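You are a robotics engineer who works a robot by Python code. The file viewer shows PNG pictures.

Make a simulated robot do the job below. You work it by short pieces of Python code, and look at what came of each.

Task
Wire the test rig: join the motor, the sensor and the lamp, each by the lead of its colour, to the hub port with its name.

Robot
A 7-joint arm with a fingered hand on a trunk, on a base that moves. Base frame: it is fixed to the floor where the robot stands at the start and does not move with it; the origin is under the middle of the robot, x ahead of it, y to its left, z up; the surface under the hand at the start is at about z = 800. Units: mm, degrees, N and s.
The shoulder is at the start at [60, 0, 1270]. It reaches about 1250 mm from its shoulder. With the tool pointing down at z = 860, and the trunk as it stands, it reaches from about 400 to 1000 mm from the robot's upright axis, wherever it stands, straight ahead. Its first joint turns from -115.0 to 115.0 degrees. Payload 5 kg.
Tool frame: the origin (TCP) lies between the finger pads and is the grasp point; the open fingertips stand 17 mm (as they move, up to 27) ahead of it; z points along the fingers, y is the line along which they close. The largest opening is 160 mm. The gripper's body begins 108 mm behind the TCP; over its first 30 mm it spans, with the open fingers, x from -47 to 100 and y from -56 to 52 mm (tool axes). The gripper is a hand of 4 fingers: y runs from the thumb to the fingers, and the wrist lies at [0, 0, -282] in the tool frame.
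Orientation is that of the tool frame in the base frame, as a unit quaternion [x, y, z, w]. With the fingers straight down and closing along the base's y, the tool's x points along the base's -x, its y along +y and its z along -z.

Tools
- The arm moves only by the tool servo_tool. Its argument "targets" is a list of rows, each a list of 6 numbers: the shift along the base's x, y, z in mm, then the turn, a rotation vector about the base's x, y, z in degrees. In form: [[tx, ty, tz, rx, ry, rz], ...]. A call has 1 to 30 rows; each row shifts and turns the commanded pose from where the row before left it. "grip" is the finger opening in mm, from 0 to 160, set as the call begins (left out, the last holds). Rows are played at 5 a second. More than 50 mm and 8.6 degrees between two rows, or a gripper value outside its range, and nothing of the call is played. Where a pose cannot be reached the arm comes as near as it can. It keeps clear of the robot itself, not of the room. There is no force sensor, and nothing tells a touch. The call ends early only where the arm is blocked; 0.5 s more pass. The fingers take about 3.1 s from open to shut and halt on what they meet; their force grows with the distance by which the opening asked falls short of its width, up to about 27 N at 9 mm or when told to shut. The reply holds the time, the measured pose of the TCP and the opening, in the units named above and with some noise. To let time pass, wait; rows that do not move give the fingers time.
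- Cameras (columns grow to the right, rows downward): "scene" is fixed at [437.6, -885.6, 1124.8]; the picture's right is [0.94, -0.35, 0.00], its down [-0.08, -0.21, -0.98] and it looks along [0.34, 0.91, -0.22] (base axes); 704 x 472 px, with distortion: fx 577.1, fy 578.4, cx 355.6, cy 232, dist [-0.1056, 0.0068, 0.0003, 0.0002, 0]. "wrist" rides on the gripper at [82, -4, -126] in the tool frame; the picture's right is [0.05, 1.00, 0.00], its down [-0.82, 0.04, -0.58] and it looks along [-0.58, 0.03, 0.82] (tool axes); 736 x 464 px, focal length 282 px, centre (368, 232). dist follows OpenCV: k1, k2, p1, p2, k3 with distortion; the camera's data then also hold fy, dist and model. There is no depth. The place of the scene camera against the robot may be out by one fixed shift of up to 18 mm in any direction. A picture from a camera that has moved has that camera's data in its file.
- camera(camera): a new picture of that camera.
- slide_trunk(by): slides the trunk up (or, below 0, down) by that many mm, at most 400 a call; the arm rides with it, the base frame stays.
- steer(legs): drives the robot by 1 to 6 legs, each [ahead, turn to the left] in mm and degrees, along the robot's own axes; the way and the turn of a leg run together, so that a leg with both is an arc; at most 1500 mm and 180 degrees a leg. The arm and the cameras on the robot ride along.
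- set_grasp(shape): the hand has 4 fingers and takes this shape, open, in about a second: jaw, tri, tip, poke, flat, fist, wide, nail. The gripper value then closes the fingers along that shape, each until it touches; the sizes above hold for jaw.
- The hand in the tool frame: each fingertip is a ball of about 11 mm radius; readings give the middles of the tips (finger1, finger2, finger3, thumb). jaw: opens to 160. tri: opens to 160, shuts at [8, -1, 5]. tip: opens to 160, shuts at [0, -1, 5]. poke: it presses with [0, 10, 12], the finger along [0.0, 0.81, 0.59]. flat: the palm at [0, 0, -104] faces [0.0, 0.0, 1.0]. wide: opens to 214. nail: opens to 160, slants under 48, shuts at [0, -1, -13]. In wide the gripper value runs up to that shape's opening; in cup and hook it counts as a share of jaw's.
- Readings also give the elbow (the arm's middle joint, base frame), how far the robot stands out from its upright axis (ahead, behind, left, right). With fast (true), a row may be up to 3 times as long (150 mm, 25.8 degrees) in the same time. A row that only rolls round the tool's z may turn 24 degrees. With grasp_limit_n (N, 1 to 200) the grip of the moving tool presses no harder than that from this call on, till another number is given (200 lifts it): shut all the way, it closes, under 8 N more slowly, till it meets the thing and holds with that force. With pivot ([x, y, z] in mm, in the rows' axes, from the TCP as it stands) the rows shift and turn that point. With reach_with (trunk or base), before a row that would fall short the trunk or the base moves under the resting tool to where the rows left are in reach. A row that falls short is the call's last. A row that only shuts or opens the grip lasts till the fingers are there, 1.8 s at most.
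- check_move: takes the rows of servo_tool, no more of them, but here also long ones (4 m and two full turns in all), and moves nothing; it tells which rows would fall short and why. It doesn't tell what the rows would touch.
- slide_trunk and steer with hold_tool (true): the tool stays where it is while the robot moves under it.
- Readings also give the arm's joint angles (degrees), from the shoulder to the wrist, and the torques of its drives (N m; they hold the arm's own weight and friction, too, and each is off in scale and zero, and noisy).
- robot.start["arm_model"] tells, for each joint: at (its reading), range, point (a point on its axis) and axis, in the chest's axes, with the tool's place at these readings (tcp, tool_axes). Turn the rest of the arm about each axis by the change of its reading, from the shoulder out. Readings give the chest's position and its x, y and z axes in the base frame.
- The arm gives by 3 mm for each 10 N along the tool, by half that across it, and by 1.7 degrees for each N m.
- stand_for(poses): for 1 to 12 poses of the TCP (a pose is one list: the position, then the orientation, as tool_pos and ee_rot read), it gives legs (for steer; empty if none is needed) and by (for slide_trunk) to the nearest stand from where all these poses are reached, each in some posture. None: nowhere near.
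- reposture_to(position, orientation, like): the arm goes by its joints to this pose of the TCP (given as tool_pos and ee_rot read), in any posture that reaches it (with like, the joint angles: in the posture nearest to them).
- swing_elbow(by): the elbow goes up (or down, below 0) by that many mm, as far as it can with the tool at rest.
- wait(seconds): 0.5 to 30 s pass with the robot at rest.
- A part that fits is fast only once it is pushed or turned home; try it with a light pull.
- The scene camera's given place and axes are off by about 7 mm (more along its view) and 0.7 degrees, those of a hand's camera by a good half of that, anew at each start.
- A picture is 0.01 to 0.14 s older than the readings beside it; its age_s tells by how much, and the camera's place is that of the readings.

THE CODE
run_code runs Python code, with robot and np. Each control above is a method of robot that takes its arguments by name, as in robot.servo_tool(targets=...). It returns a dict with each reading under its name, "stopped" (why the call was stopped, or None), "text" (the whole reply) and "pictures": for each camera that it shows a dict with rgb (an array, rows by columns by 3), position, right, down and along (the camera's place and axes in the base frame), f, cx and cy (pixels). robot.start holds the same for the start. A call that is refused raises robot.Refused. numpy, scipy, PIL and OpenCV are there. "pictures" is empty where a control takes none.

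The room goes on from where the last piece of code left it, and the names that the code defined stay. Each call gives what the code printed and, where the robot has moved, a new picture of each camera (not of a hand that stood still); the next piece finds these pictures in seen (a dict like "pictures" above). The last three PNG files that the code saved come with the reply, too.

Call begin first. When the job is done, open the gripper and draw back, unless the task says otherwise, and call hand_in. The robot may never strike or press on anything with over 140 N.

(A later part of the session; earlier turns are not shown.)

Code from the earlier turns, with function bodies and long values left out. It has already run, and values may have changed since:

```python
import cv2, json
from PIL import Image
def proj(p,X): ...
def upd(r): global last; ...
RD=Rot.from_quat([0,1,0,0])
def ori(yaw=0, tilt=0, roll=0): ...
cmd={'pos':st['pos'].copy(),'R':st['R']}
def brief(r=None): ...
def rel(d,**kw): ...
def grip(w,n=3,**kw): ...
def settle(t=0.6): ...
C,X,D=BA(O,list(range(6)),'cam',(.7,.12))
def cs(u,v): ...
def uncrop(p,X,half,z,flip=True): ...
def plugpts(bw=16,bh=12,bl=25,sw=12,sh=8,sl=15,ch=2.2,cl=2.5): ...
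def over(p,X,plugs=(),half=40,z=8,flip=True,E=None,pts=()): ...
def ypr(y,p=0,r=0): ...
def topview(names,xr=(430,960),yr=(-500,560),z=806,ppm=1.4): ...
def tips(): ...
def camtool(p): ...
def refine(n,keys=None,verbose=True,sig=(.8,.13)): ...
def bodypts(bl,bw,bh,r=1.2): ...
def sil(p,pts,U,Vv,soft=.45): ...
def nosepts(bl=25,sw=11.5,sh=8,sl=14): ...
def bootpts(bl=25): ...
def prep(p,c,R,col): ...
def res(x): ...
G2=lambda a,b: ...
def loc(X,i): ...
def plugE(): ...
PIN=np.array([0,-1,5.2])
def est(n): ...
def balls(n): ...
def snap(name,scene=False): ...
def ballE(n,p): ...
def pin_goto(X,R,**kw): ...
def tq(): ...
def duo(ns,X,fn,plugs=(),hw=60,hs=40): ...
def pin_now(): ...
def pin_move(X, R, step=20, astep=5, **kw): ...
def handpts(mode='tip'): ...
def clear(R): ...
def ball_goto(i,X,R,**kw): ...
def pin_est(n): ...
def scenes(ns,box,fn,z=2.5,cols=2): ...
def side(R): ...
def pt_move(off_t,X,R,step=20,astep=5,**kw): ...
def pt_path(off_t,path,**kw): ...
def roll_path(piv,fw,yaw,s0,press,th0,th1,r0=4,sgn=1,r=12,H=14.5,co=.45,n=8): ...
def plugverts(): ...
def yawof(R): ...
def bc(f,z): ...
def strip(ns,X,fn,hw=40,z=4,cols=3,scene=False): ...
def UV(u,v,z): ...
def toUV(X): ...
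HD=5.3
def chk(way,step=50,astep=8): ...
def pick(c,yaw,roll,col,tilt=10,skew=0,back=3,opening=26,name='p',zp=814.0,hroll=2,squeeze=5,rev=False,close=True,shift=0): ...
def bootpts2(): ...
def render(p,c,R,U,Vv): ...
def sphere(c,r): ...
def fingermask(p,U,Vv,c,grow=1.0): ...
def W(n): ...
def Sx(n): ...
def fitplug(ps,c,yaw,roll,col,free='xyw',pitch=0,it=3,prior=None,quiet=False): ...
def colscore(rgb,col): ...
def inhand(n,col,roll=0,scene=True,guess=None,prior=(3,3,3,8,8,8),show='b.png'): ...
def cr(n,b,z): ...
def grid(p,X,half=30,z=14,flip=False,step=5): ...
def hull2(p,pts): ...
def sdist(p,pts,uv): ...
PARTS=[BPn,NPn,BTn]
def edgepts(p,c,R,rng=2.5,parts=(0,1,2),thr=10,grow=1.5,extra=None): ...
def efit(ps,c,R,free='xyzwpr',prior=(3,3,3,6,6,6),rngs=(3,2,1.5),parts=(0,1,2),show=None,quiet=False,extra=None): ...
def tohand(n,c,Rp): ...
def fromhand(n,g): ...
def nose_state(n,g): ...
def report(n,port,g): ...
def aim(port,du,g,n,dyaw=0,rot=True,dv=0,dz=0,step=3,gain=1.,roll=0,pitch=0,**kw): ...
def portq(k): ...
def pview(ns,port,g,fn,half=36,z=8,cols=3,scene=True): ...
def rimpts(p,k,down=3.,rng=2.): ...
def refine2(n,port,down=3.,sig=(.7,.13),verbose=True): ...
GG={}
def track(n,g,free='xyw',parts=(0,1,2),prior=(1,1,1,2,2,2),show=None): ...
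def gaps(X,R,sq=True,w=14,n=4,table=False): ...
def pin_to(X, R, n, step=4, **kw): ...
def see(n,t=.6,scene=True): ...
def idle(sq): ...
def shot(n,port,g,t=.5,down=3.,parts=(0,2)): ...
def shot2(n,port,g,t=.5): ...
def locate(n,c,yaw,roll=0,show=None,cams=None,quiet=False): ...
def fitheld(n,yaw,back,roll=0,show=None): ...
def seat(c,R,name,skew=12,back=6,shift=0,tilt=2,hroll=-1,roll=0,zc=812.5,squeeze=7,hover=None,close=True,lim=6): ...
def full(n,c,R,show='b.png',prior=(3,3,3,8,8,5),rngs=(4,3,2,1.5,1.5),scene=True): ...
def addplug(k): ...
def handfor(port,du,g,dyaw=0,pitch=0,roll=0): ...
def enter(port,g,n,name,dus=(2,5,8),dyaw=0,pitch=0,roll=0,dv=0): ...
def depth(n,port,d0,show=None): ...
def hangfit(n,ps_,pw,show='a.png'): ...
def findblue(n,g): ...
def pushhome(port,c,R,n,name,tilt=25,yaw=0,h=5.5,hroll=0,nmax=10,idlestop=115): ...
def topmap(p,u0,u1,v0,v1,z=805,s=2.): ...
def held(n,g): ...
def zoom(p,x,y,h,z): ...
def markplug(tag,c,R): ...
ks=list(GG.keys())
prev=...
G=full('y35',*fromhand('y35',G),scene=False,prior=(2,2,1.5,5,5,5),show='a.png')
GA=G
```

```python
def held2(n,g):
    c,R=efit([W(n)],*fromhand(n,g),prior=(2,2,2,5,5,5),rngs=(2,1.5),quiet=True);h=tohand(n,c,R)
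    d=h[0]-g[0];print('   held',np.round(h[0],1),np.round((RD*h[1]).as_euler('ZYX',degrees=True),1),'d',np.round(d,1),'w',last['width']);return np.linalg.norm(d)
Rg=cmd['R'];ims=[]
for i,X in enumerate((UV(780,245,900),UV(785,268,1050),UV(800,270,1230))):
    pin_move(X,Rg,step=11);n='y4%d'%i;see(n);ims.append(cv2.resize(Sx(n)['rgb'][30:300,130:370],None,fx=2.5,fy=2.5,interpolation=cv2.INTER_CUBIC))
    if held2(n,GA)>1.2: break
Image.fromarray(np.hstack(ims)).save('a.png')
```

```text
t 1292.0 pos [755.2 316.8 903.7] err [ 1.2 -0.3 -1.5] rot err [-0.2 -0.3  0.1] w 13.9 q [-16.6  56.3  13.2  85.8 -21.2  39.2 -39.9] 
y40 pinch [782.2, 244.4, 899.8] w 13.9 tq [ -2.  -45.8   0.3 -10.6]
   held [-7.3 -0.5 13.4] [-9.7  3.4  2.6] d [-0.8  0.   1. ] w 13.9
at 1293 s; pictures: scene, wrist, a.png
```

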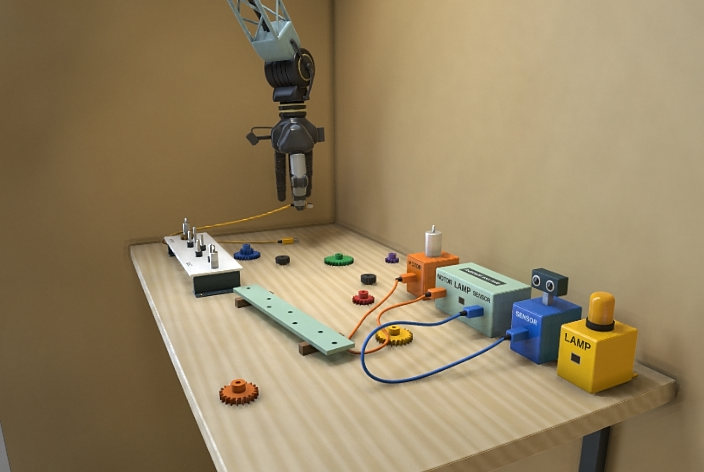

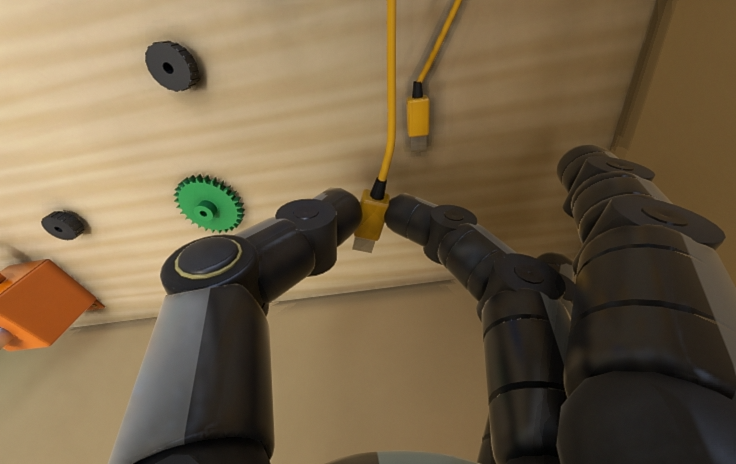

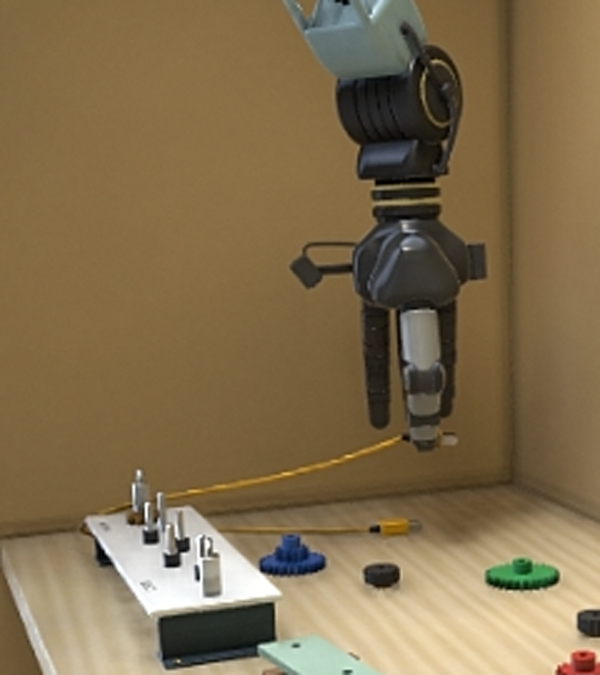

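```python
held('y40',GA)
Image.fromarray(np.hstack([zoom(W(n),372,215,45,8) for n in('y362','y40')])).save('b.png')
settle(.5)
```

```text
y40 slip [ 0.1 -0.   0. ] rot [ 0. -0. -0.] w 13.9
at 1293 s; pictures: scene, wrist, b.png
```

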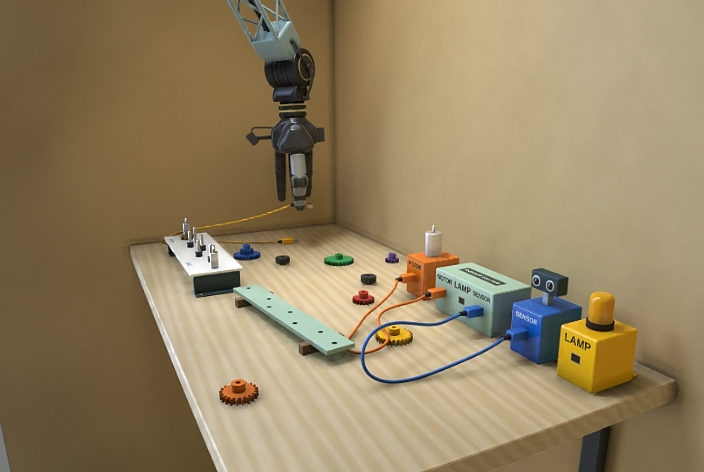

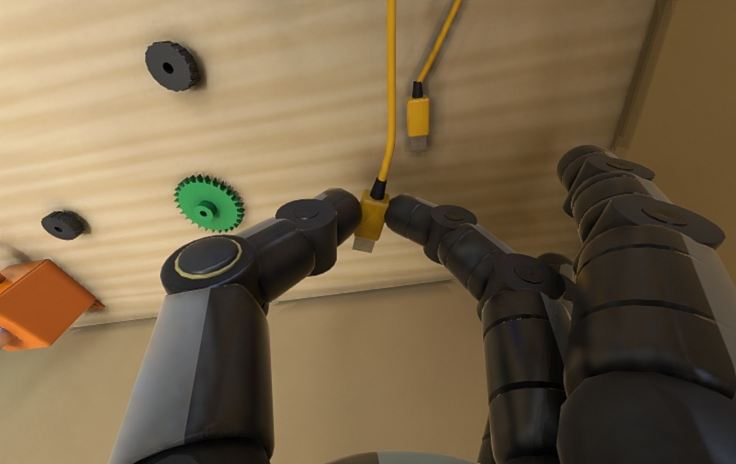

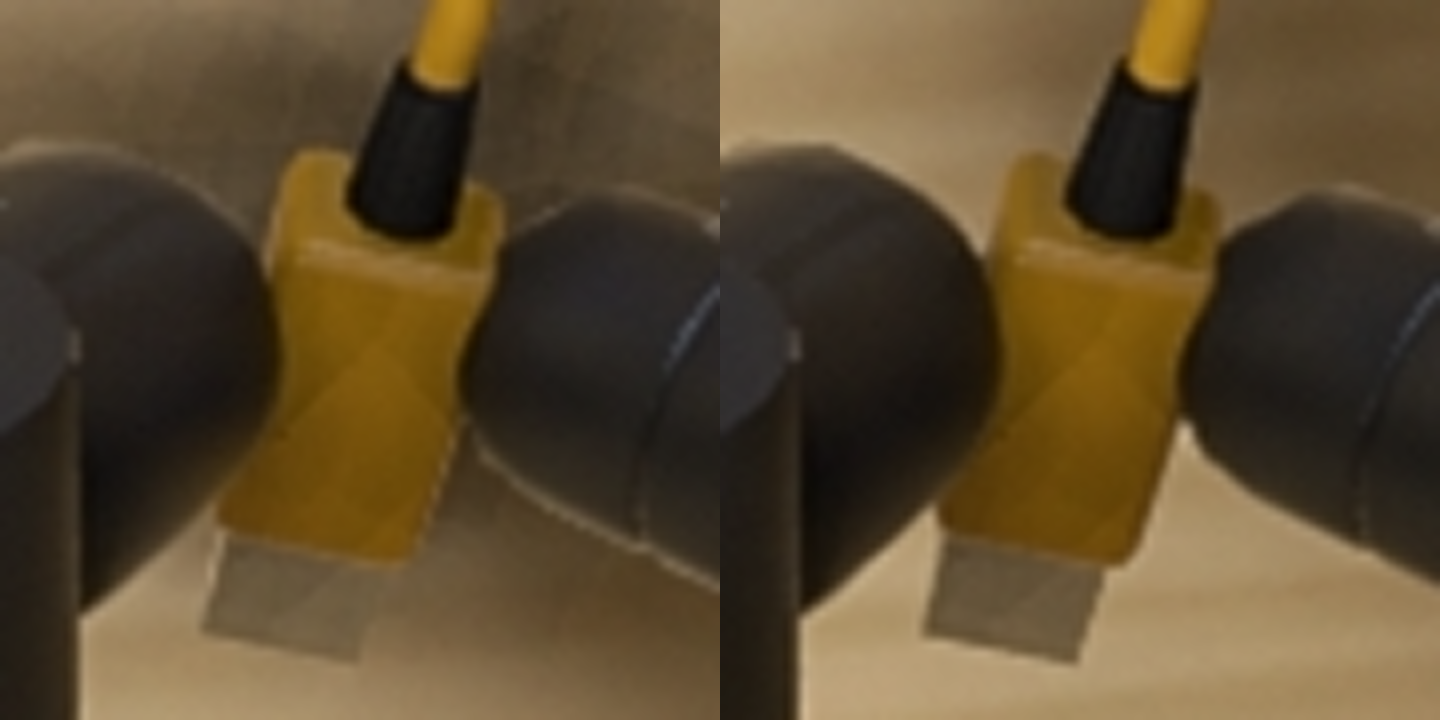

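```python
pin_move(UV(690,278,1010),ori(HD-15,-15,-1),step=10,astep=2);see('y41');held('y41',GA)
Image.fromarray(zoom(Sx('y41'),180,235,45,10)).save('a.png')
```

```text
t 1296.5 pos [ 663.8  338.8 1012.4] err [ 0.9 -2.6 -2.6] rot err [-0.1 -0.8  0.2] w 13.9 q [-11.2  49.1  22.9  88.1 -10.9  57.8 -45.1] 
y41 pinch [690.5, 275.0, 1008.6] w 13.9 tq [ -2.6 -43.4   2.4 -12. ]
y41 slip [0.3 0.  0.1] rot [-0.1 -0.   0.5] w 13.9
at 1297 s; pictures: scene, wrist, a.png
```

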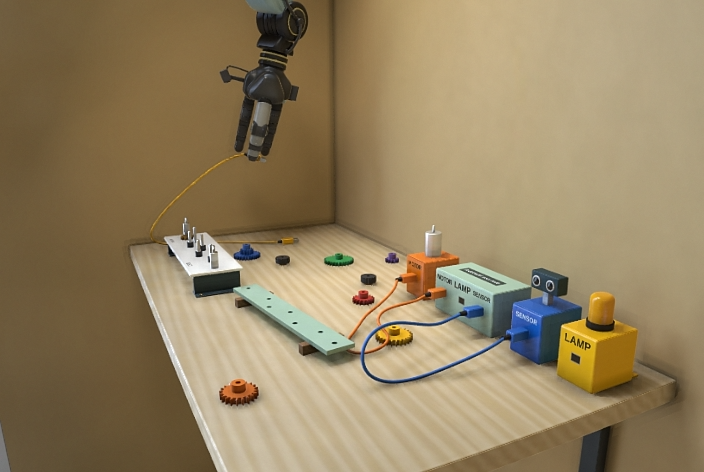

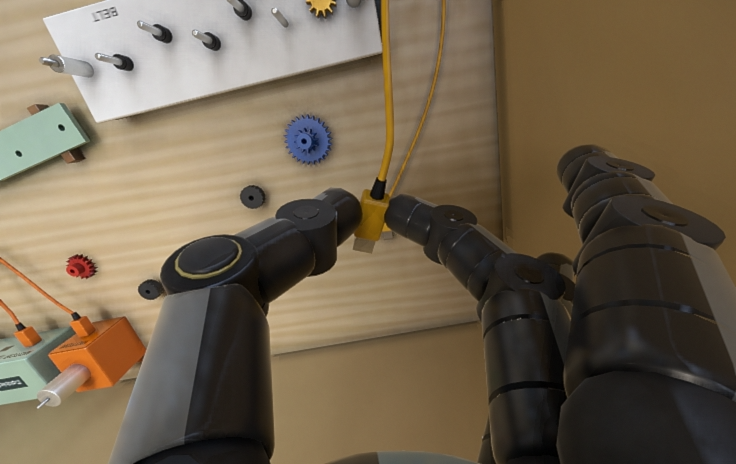

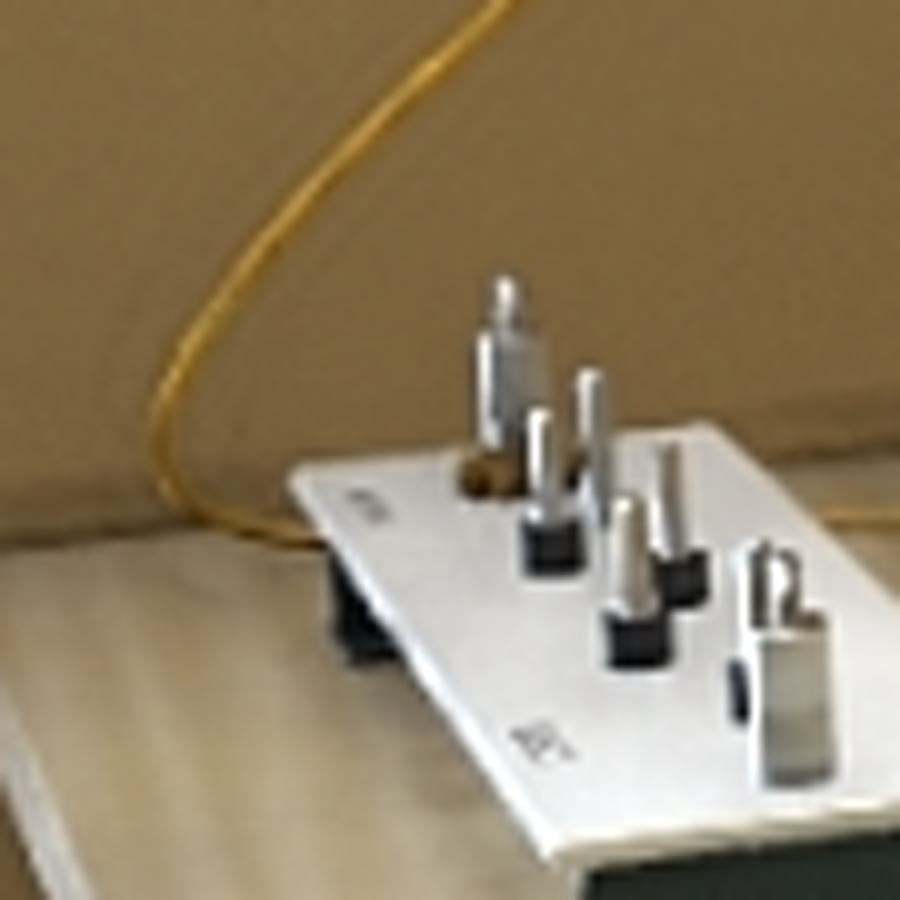

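```python
Rg=ori(HD-17,6,-1);ims=[]
for i,(X,st) in enumerate(((UV(740,280,1160),11),(UV(795,276,1310),11),(UV(815,272,1400),8),(UV(815,268,1470),6))):
    pin_move(X,Rg,step=st,astep=2);n='y42%d'%i;see(n);ims.append(cv2.resize(Sx(n)['rgb'][30:300,150:350],None,fx=2.3,fy=2.3,interpolation=cv2.INTER_CUBIC))
    g=held(n,GA)
    if np.linalg.norm(g[0]-GA[0])>1.5: break
Image.fromarray(np.hstack(ims)).save('b.png')
```

```text
Traceback (most recent call last):
  File "code189", line 3, in <module>
    pin_move(X,Rg,step=st,astep=2);n='y42%d'%i;see(n);ims.append(cv2.resize(Sx(n)['rgb'][30:300,150:350],None,fx=2.3,fy=2.3,interpolation=cv2.INTER_CUBIC))
    ~~~~~~~~^^^^^^^^^^^^^^^^^^^^^^
  File "code21", line 13, in pin_move
    play(rows,**kw);brief()
    ~~~~^^^^^^^^^^^
  File "code4", line 21, in play
    r=upd(robot.servo_tool(targets=[[float(x) for x in q] for q in ch],**kw))
  File "code3", line 10, in upd
    st['pos']=np.array(r['tool_pos'],float); st['R']=Rot.from_quat(r['ee_rot'])
    ~~^^^^^^^
TypeError: 'int' object does not support item assignment
at 1301 s; pictures: scene, wrist
```

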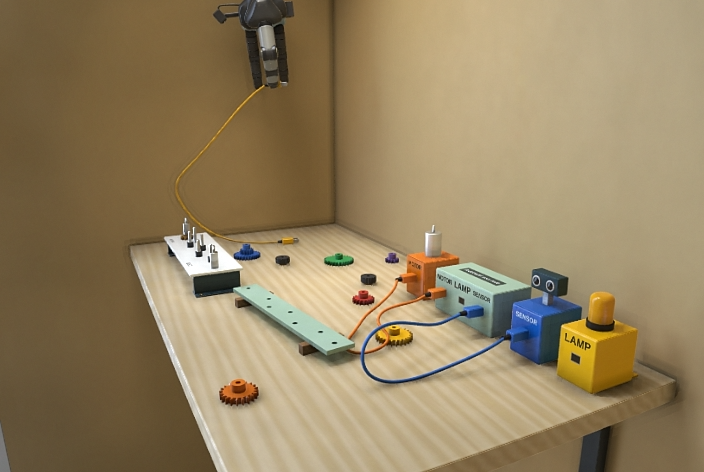

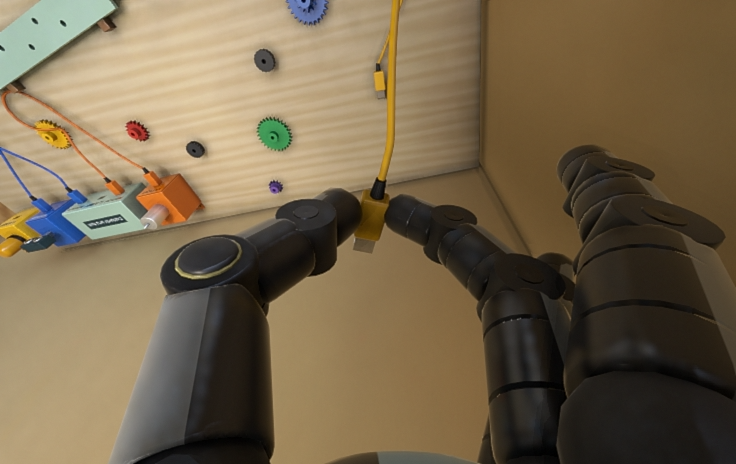

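```python
print(toUV(pin_now()),(cmd['R']*RD.inv()).as_euler('ZYX',degrees=True))
```

```text
[ 690.  278. 1010.] [-10.  15.  -1.]
at 1301 s; pictures: none, as the robot has not moved
```

```python
st={};upd(last);print(last['stopped'])
cmd['R']=Rg;cmd['pos']=UV(740,280,1160)-Rg.apply(PIN);brief()
ims=[]
for i,(X,stp) in enumerate(((UV(795,276,1310),11),(UV(815,272,1400),8),(UV(815,268,1470),6))):
    pin_move(X,Rg,step=stp,astep=2);n='y42%d'%i;see(n);ims.append(cv2.resize(Sx(n)['rgb'][30:300,150:350],None,fx=2.6,fy=2.6,interpolation=cv2.INTER_CUBIC))
    g=held(n,GA)
    if np.linalg.norm(g[0]-GA[0])>1.5: break
Image.fromarray(np.hstack(ims)).save('b.png')
```

```text
None
t 1300.8 pos [ 712.1  348.1 1163. ] err [ 1.4 -0.2 -2.2] rot err [-0.3 -0.6  0. ] w 13.9 q [-17.7  34.4  17.8  90.4 -19.1  53.8 -35.4] 
t 1304.7 pos [ 767.8  348.3 1313.5] err [ 2.  -1.1 -1.7] rot err [-0.2 -0.5  0. ] w 13.9 q [-16.6  34.2  18.9  71.  -16.6  72.8 -42. ] 
y420 pinch [797.7, 275.0, 1310.6] w 13.9 tq [ -2.4 -41.3  -0.3 -16.4]
y420 slip [ 0.5  0.1 -0. ] rot [0.1 0.  1.1] w 13.9
t 1308.3 pos [ 786.2  347.6 1402.9] err [ 0.1  0.3 -2.3] rot err [-0.3 -0.6  0.1] w 13.9 q [-17.6  35.9  18.9  56.9 -16.4  84.8 -44.8] 
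y421 pinch [817.1, 271.8, 1399.7] w 13.9 tq [ -2.1 -42.2   0.5 -16.9]
y421 slip [ 0.7  0.2 -0. ] rot [0.1 0.  1.4] w 13.9
t 1311.7 pos [ 787.4  343.7 1473.5] err [ 0.9  0.4 -1.7] rot err [-0.2 -0.8  0.2] w 13.8 q [-18.9  37.2  18.7  45.8 -16.7  94.3 -46.8] 
y422 pinch [816.2, 266.7, 1467.1] w 13.8 tq [ -3.5 -42.5   0.2 -16.5]
y422 slip [ 0.8  0.2 -0. ] rot [0.1 0.  1.5] w 13.8
at 1313 s; pictures: scene, wrist, b.png
```

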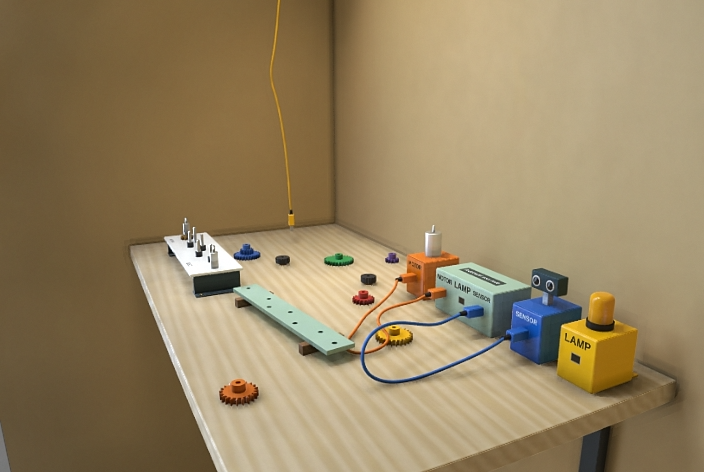

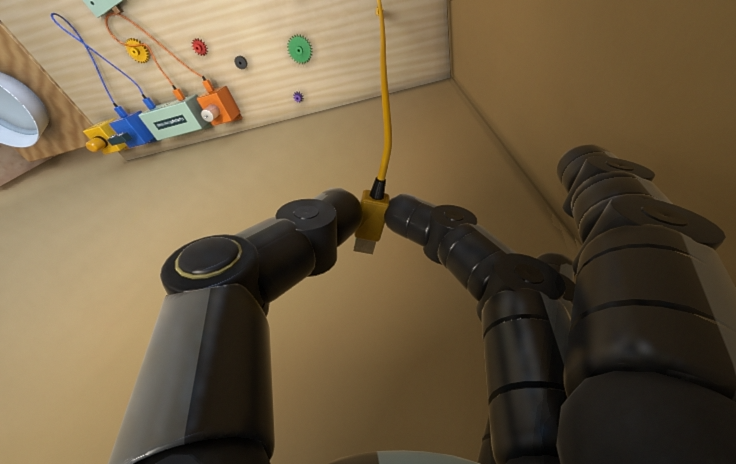

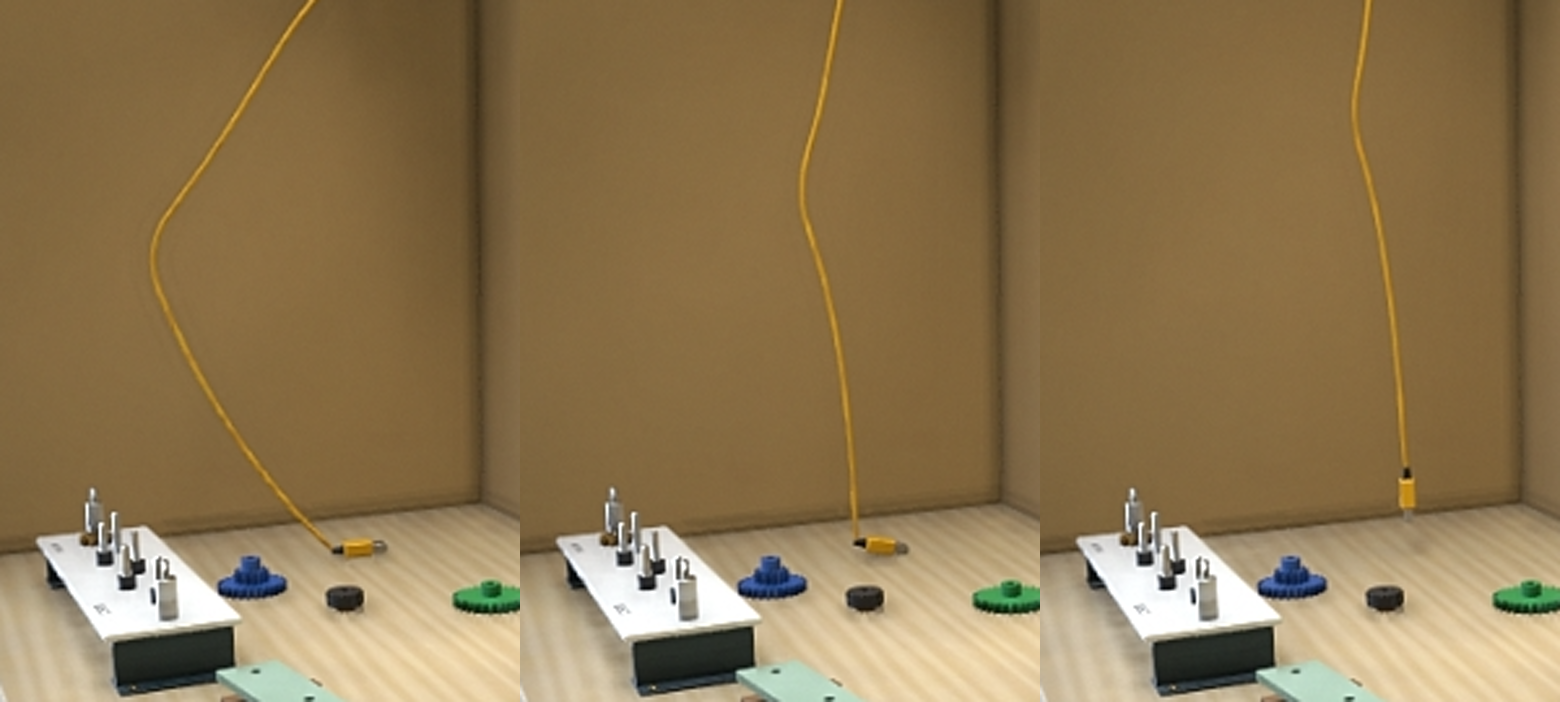

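```python
for tl in (6,12):
  for z in (1520,1540):
    print(tl,z);chk([(UV(790,260,z),ori(HD-17,tl,-1)),(UV(750,0,z),ori(HD-8,tl,-1)),(UV(750,-250,z),ori(HD,tl,-1)),(UV(770,-480,z),ori(HD+5,tl,-1))])
print(robot.start['arm_model'])
```

```text
6 1520
would fall short: row 4 (row 4: the arm is stretched; short by 35.0 mm and 1.0 degrees; the last pose is in reach with the trunk moved by 50.0 mm; with reach_with the robot looks for a place from which the rows are in reach)
fingertips at the last pose, as now bent (base frame): [[765.0, -317.0, 1513.0], [809.0, -391.0, 1517.0], [822.0, -297.0, 1524.0], [815.0, -424.0, 1519.0]]
6 1540
would fall short: row 4 (row 4: the arm is stretched; short by 58.0 mm and 1.0 degrees; the last pose is in reach with the trunk moved by 100.0 mm; with reach_with the robot looks for a place from which the rows are in reach)
fingertips at the last pose, as now bent (base frame): [[765.0, -317.0, 1533.0], [809.0, -391.0, 1537.0], [822.0, -297.0, 1544.0], [815.0, -424.0, 1539.0]]
12 1520
every row is in reach
fingertips at the last pose, as now bent (base frame): [[766.0, -318.0, 1510.0], [809.0, -391.0, 1517.0], [821.0, -297.0, 1527.0], [815.0, -424.0, 1519.0]]
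12 1540
would fall short: row 4 (row 4: the arm is stretched; short by 15.0 mm and 0.0 degrees; the last pose is in reach with the trunk moved by 50.0 mm; with reach_with the robot looks for a place from which the rows are in reach)
fingertips at the last pose, as now bent (base frame): [[766.0, -318.0, 1530.0], [809.0, -391.0, 1537.0], [821.0, -297.0, 1547.0], [815.0, -424.0, 1539.0]]
{'at': [47.08, 34.22, 23.13, 109.73, -20.02, 39.99, -102.04], 'range': [[-112.0, 112.0], [-18.0, 155.0], [-147.0, 147.0], [2.0, 147.0], [-164.0, 164.0], [-115.0, 115.0], [-172.0, 172.0]], 'point': [[59.9, 0.1, -99.9], [59.9, 0.1, 0.1], [117.3, -61.6, 123.9], [285.9, -218.0, 390.5], [405.9, -258.6, 303.7], [603.0, -300.4, 63.7], [603.0, -300.4, -6.3]], 'axis': [[0.0001, -0.0001, -1.0], [0.7323, 0.681, 0.0], [0.3829, -0.4118, 0.8269], [0.4523, 0.8641, 0.2209], [0.6289, -0.1334, -0.7659], [0.2085, 0.978, 0.0009], [0.0006, 0.0008, -1.0]], 'slides': [False, False, False, False, False, False, False], 'tcp': [603.2, -300.2, -218.0], 'tool_axes': [[-1.0, -0.0001, -0.0006], [-0.0001, 1.0, 0.0008], [0.0006, 0.0008, -1.0]]}
at 1313 s; pictures: scene, wrist
```

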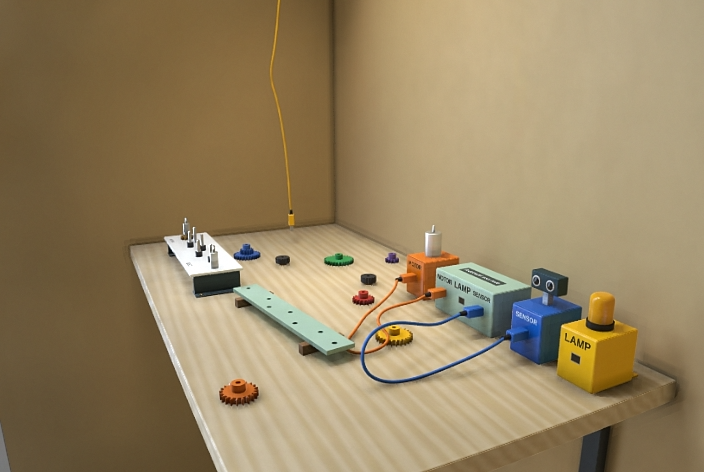

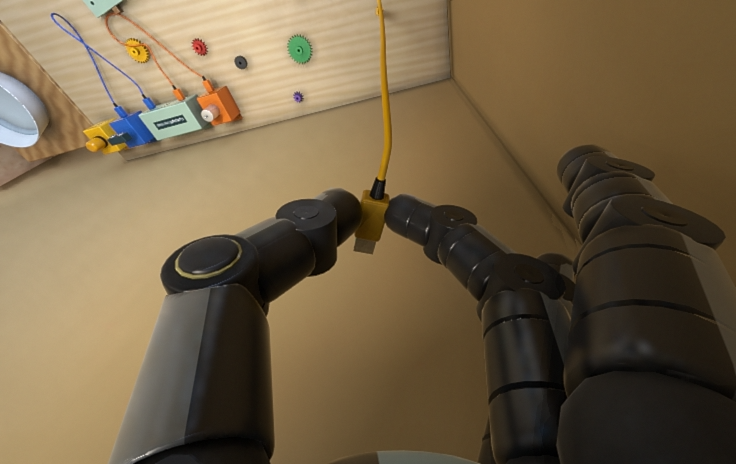

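```python
way=[(UV(770,250,1535),ori(HD-17,18,-1)),(UV(745,0,1535),ori(HD-8,18,-1)),(UV(745,-250,1535),ori(HD+2,18,-1)),(UV(760,-480,1535),ori(HD+10,18,-1))]
chk(way)
ims=[]
for i,(X,R) in enumerate(way[:3]):
    pin_move(X,R,step=9,astep=1.5);n='y43%d'%i;see(n);g=held(n,GA)
    if np.linalg.norm(g[0]-GA[0])>1.8: break
```

```text
every row is in reach
fingertips at the last pose, as now bent (base frame): [[749.0, -323.0, 1522.0], [798.0, -392.0, 1532.0], [800.0, -298.0, 1544.0], [807.0, -425.0, 1534.0]]
t 1315.1 pos [ 745.4  320.8 1538.2] err [ 3.1 -0.6 -1.7] rot err [-0.6 -0.7 -0. ] w 13.8 q [-19.4  23.8  17.4  60.7 -21.5  84.3 -43.9] 
y430 pinch [772.5, 248.8, 1534.6] w 13.8 tq [ -1.4 -34.4  -0.4 -17.3]
y430 slip [ 1.   0.3 -0.3] rot [0.5 0.1 1.9] w 13.8
t 1323.7 pos [ 741.5   69.  1536.5] err [ 1.2 -1.  -3.4] rot err [-0.3 -0.7 -0.1] w 13.8 q [  3.6  11.1  13.8  78.1  -8.   73.1 -76.8] 
y431 pinch [747.1, -1.8, 1533.1] w 13.8 tq [ -2.2 -26.1  -3.3 -17.3]
y431 slip [ 1.5  0.4 -0.4] rot [0.7 0.2 2.6] w 13.8
t 1332.9 pos [ 762.5 -180.7 1537.3] err [-0.7 -1.4 -2.6] rot err [ 0.  -0.4 -0.1] w 13.8 q [  23.    16.7    8.5   70.2    3.7   75.7 -112.9] 
y432 pinch [746.9, -253.1, 1532.8] w 13.8 tq [ -2.3 -30.5  -1.6 -17.3]
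y432 slip [ 1.7  0.5 -0.5] rot [0.8 0.2 3.2] w 13.8
at 1336 s; pictures: scene, wrist
```

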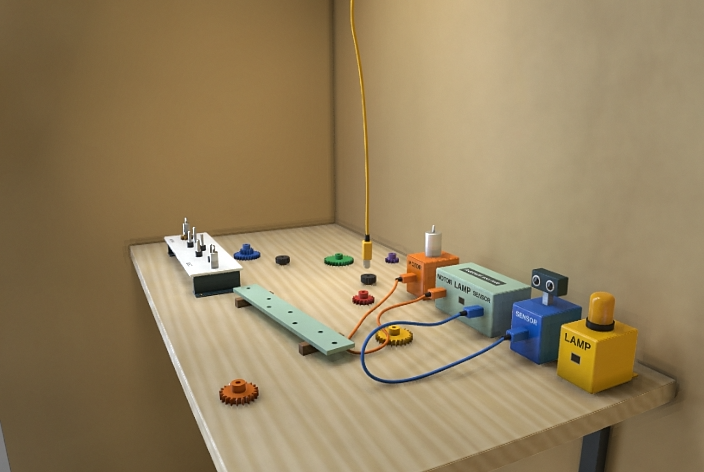

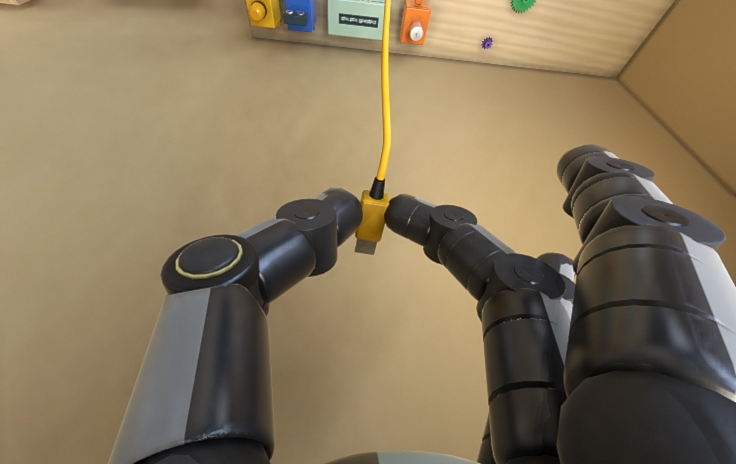

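```python
pin_move(UV(775,-478,1530),ori(HD+10,18,-1),step=9,astep=1.5)
pin_move(UV(785,-480,1475),ori(HD+10,8,-1),step=6,astep=1.2);see('y44',1.5);held('y44',GA);held2('y44',GA)
Image.fromarray(np.hstack([zoom(W(n),372,215,45,8) for n in('y40','y44')])).save('b.png')
```

```text
t 1343.2 pos [ 815.1 -404.1 1534.2] err [ 1.1 -0.3 -0.7] rot err [ 0.3 -0.8  0.3] w 13.8 q [  34.9   42.4    8.7   29.1    6.5   94.8 -133.6] 
t 1346.3 pos [ 826.4 -405.7 1477.5] err [ 1.4 -1.1 -2.6] rot err [-0.1 -0.8  0.5] w 14.0 q [  30.    56.2    5.2    7.4    0.7  109.2 -132.9] 
y44 pinch [787.4, -481.8, 1472.5] w 14.0 tq [ -1.6 -48.   -1.9 -14.6]
y44 slip [ 1.4  0.4 -0.1] rot [0.3 0.1 3.8] w 14.0
   held [-7.4 -0.3 12.3] [-6.4  0.2  2.6] d [-0.9  0.2 -0. ] w 14.0
at 1348 s; pictures: scene, wrist, b.png
```

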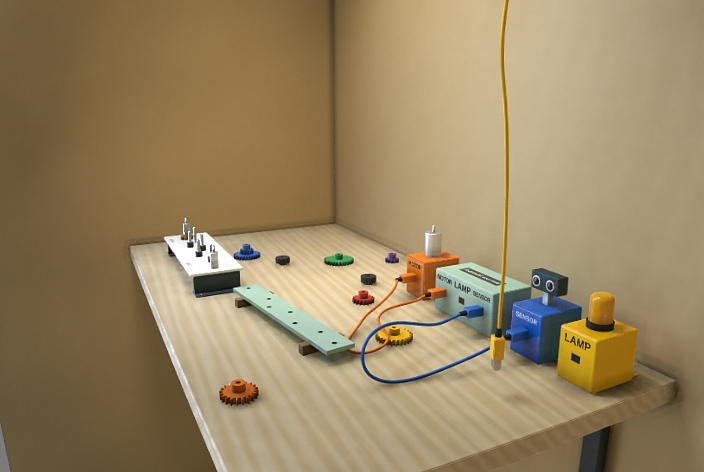

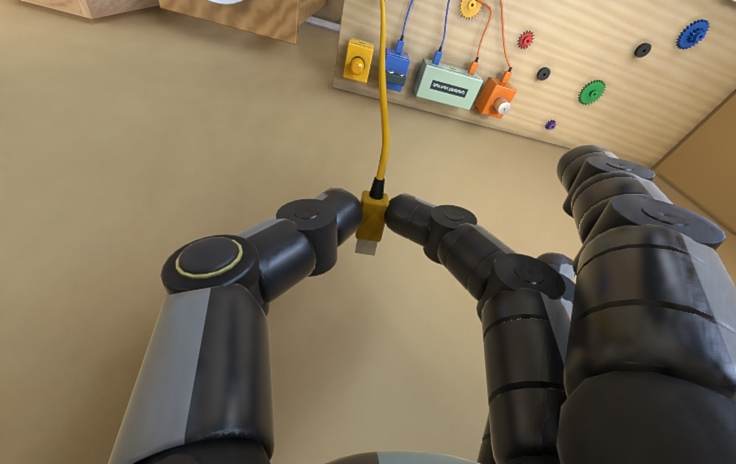

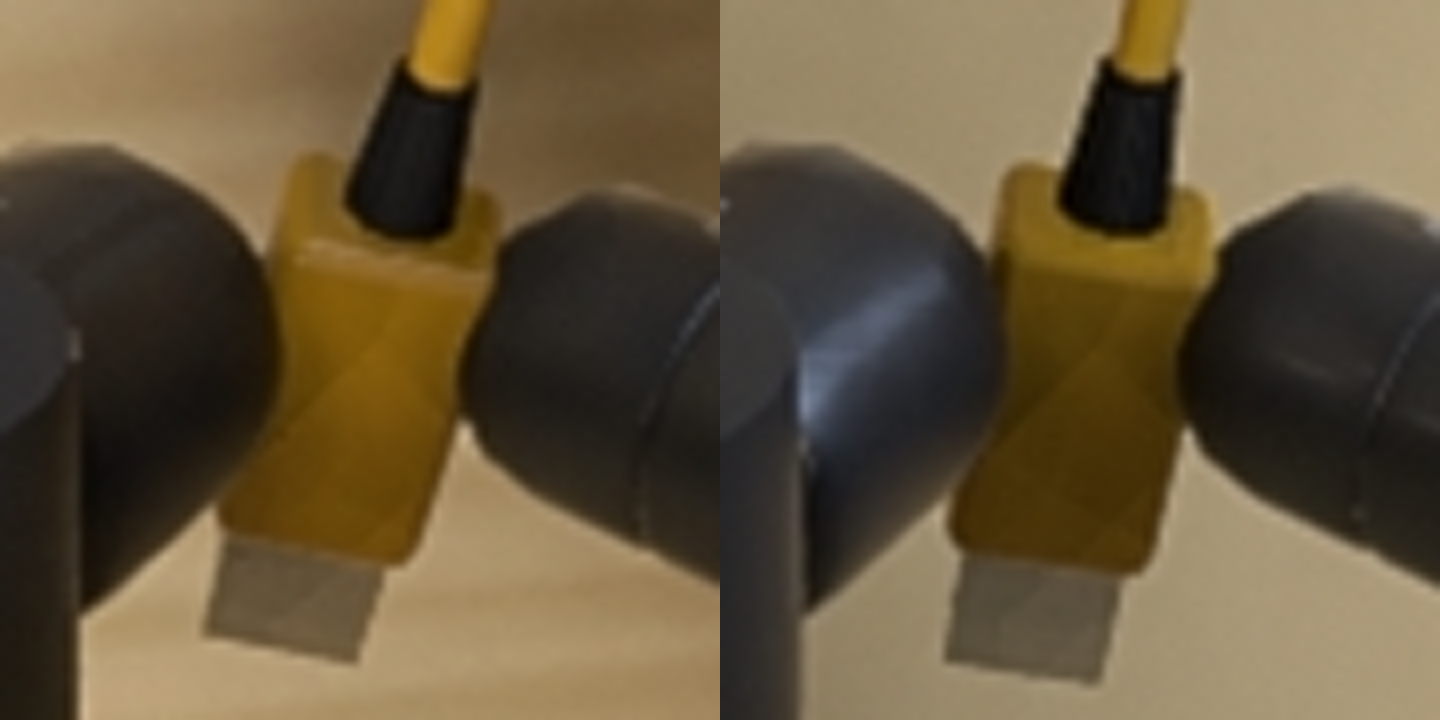

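```python
p=Sx('y44')
for v in (-460,-475,-490):
    # point on the sight line at this v
    from scipy.optimize import least_squares as lsq
    o=lsq(lambda q:proj(p,UV(q[0],v,q[1]))-np.array([497,347.5]),[745,850]);print(v,o.x)
X=UV(*np.insert(lsq(lambda q:proj(p,UV(q[0],-478,q[1]))-np.array([497,347.5]),[745,850]).x,1,-478))
best=[]
for f in range(0,180,20):
    c,R=efit([p],X,ypr(f,89,0),'xyzw',prior=(3,3,3,15,15,15),rngs=(3,2,1.5),quiet=True)
    e=edgepts(p,c,R,1.5)
    dd=np.concatenate([sdist(p,c+R.apply(PARTS[k]),e[e[:,0]==k,1:]) for k in range(3) if (e[:,0]==k).any()])
    nz=R.apply([0,0,1]);best.append((round(float(np.mean(np.minimum(dd**2,.6))),3),len(dd),round(float(np.degrees(np.arctan2(nz[1],nz[0]))%180)),c,R))
best.sort(key=lambda b:b[0]);print([b[:3] for b in best])
c,R=best[0][3:];print(toUV(c))
settle(.5);snap('y45',True)
Image.fromarray(np.hstack([over(p,c,(),30,12,False),over(p,c,[(c,R)],30,12,False),over(Sx('y45'),c,(),30,12,False)])).save('a.png')
print('sight azimuth',np.degrees(np.arctan2(*(c-p['position'])[[1,0]])))
```

```text
-460 [754.3 848.8]
-475 [741.2 857.6]
-490 [728.2 866.4]
[(0.064, 113, 159), (0.165, 113, 158), (0.19, 110, 130), (0.193, 111, 130), (0.193, 111, 130), (0.216, 119, 53), (0.216, 117, 57), (0.219, 118, 57), (0.221, 118, 57)]
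[ 741.8 -474.1  858.4]
sight azimuth 54.23886393242397
at 1349 s; pictures: scene, wrist
```

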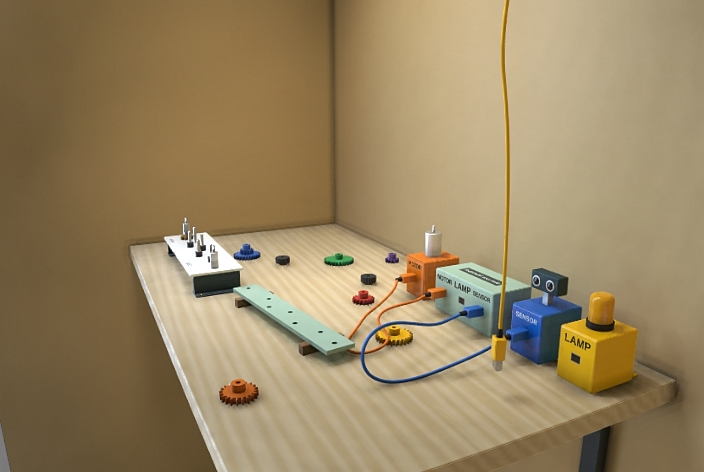

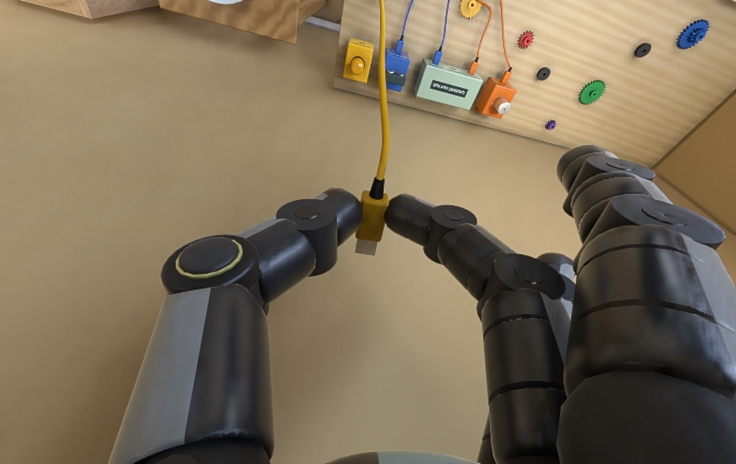

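View /workdir/runs/start0/a.png

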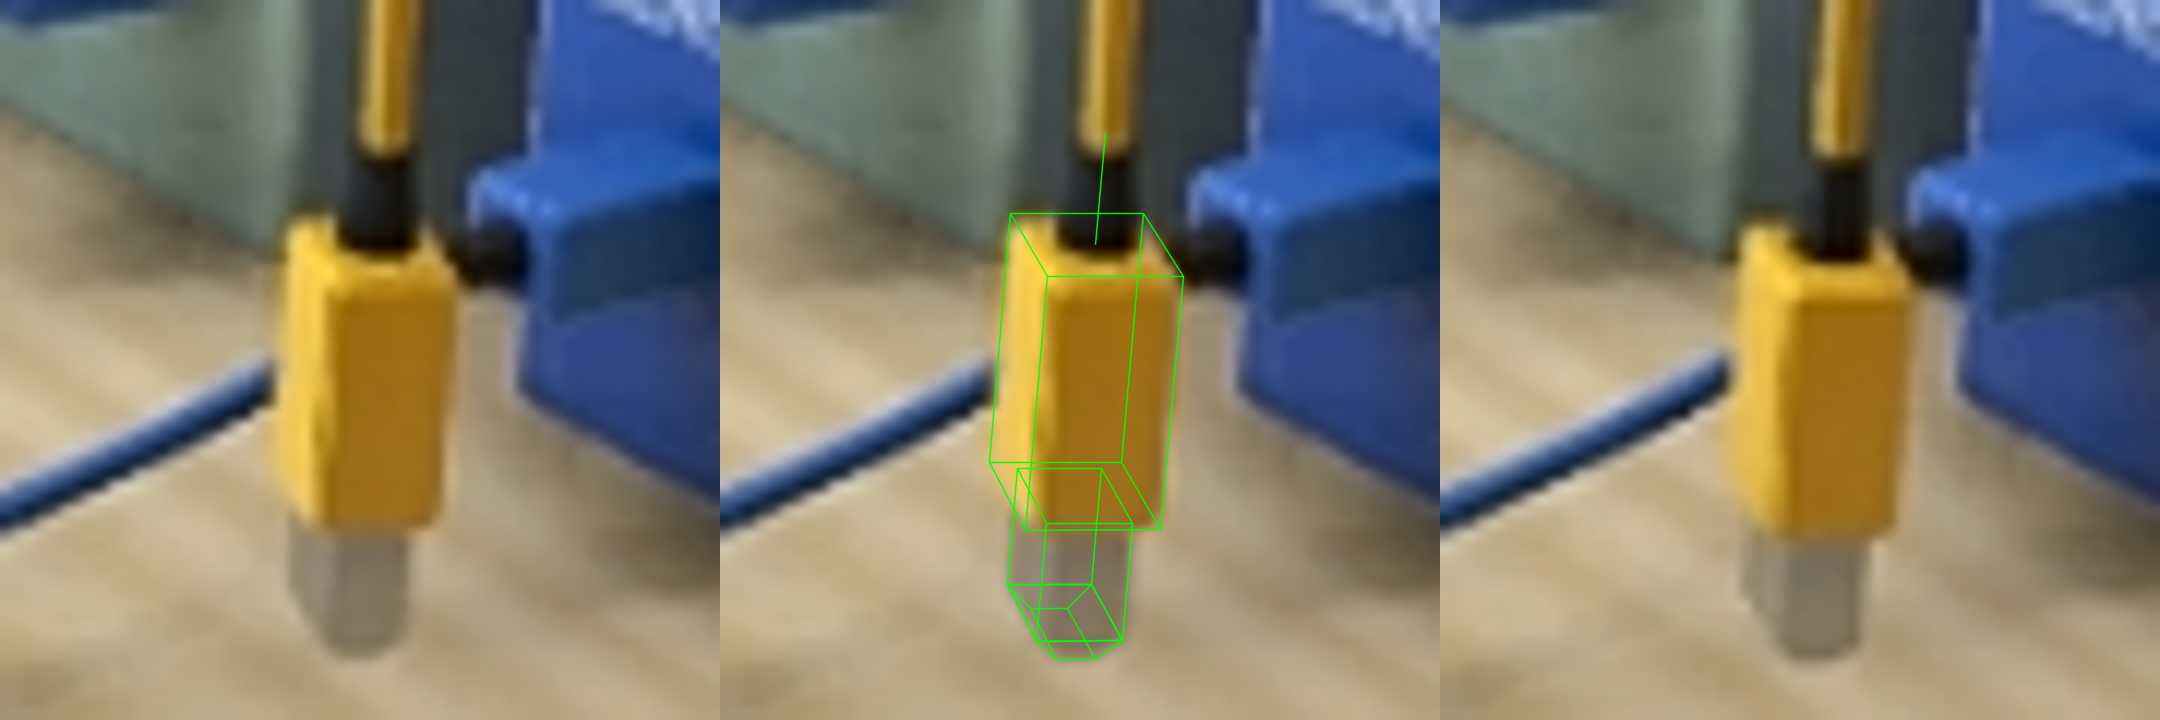

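```python
R1=ori(HD+10,22,-1)
chk([(UV(787,-482,1470),R1),(UV(818,-508,1462),R1),(UV(818,-508,1430),R1)])
pin_move(UV(787,-482,1472),R1,step=4,astep=1.5)
pin_move(UV(815,-506,1462),R1,step=3,astep=1.5);see('y46',2.0);held('y46',GA)
def scenehang(n,px,v,show='a.png'):
    p=Sx(n);X=UV(*np.insert(lsq(lambda q:proj(p,UV(q[0],v,q[1]))-np.array(px),[745,850]).x,1,v));best=[]
    for f in range(0,180,20):
        c,R=efit([p],X,ypr(f,89,0),'xyzw',prior=(3,3,3,15,15,15),rngs=(3,2,1.5),quiet=True);e=edgepts(p,c,R,1.5)
        dd=np.concatenate([sdist(p,c+R.apply(PARTS[k]),e[e[:,0]==k,1:]) for k in range(3) if (e[:,0]==k).any()])
        nz=R.apply([0,0,1]);best.append((round(float(np.mean(np.minimum(dd**2,.6))),3),len(dd),round(float(np.degrees(np.arctan2(nz[1],nz[0]))%180)),c,R))
    best.sort(key=lambda b:b[0]);print([b[:3] for b in best]);c,R=best[0][3:];print(toUV(X),toUV(c))
    return c,R,np.hstack([over(p,c,(),30,12,False),over(p,c,[(c,R)],30,12,False)])
```

```text
every row is in reach
fingertips at the last pose, as now bent (base frame): [[810.0, -345.0, 1415.0], [858.0, -414.0, 1427.0], [859.0, -320.0, 1441.0], [867.0, -447.0, 1429.0]]
t 1351.2 pos [ 827.4 -408.3 1473.6] err [ 1.4 -1.6 -3.2] rot err [ 0.2 -0.4 -0. ] w 14.0 q [  36.7   37.6    8.3   46.    10.4   80.4 -136.6] 
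t 1354.5 pos [ 856.6 -427.6 1464.3] err [ 0.5  0.4 -2.5] rot err [ 0.1 -0.3  0.1] w 14.0 q [  35.7   45.2    8.1   33.6    9.6   85.2 -135.8] 
y46 pinch [818.1, -506.1, 1460.6] w 14.0 tq [ -3.  -47.5  -1.4 -16.4]
y46 slip [ 1.9  0.5 -0.7] rot [1.3 0.3 4. ] w 14.0
at 1357 s; pictures: scene, wrist
```

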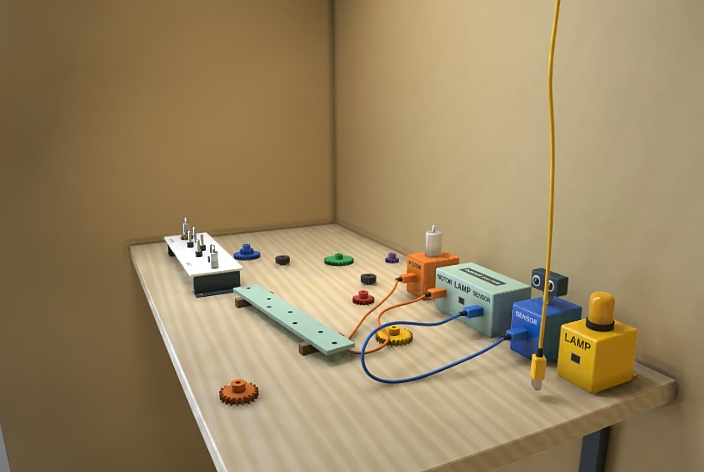

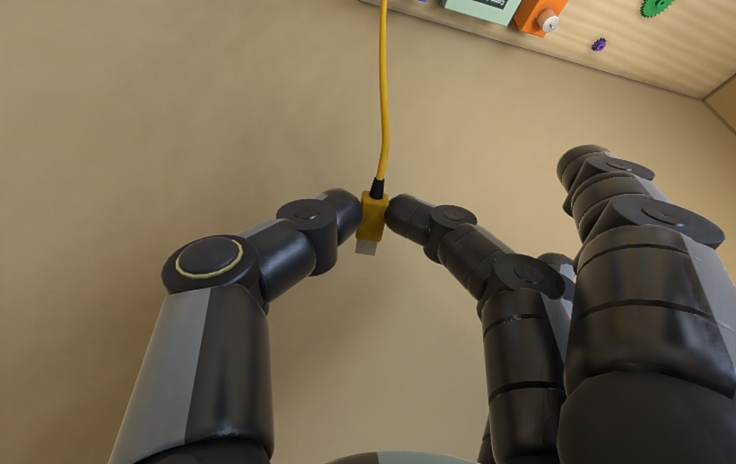

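```python
c,R,im=scenehang('y46',(538.5,367),-497)
rel(np.array([0,0,-8.]),step=2,quiet=True);see('y47');im2=over(Sx('y47'),c,(),30,12,False)
rel(np.array([0,0,-5.]),step=2,quiet=True);see('y48');im3=over(Sx('y48'),c,(),30,12,False)
Image.fromarray(np.hstack([im[:,720:],im2,im3])).save('b.png')
```

```text
[(0.083, 116, 158), (0.083, 116, 158), (0.212, 119, 56), (0.212, 119, 56), (0.223, 118, 156), (0.233, 111, 122), (0.235, 112, 122), (0.252, 118, 45), (0.252, 118, 45)]
[ 784.3 -497.   833.5] [ 784.  -496.3  834. ]
y47 pinch [817.1, -507.5, 1452.4] w 14.0 tq [ -2.1 -47.   -1.1 -18.9]
y48 pinch [816.4, -507.3, 1447.4] w 14.0 tq [ -1.6 -45.7   0.3 -16.6]
at 1361 s; pictures: scene, wrist
```

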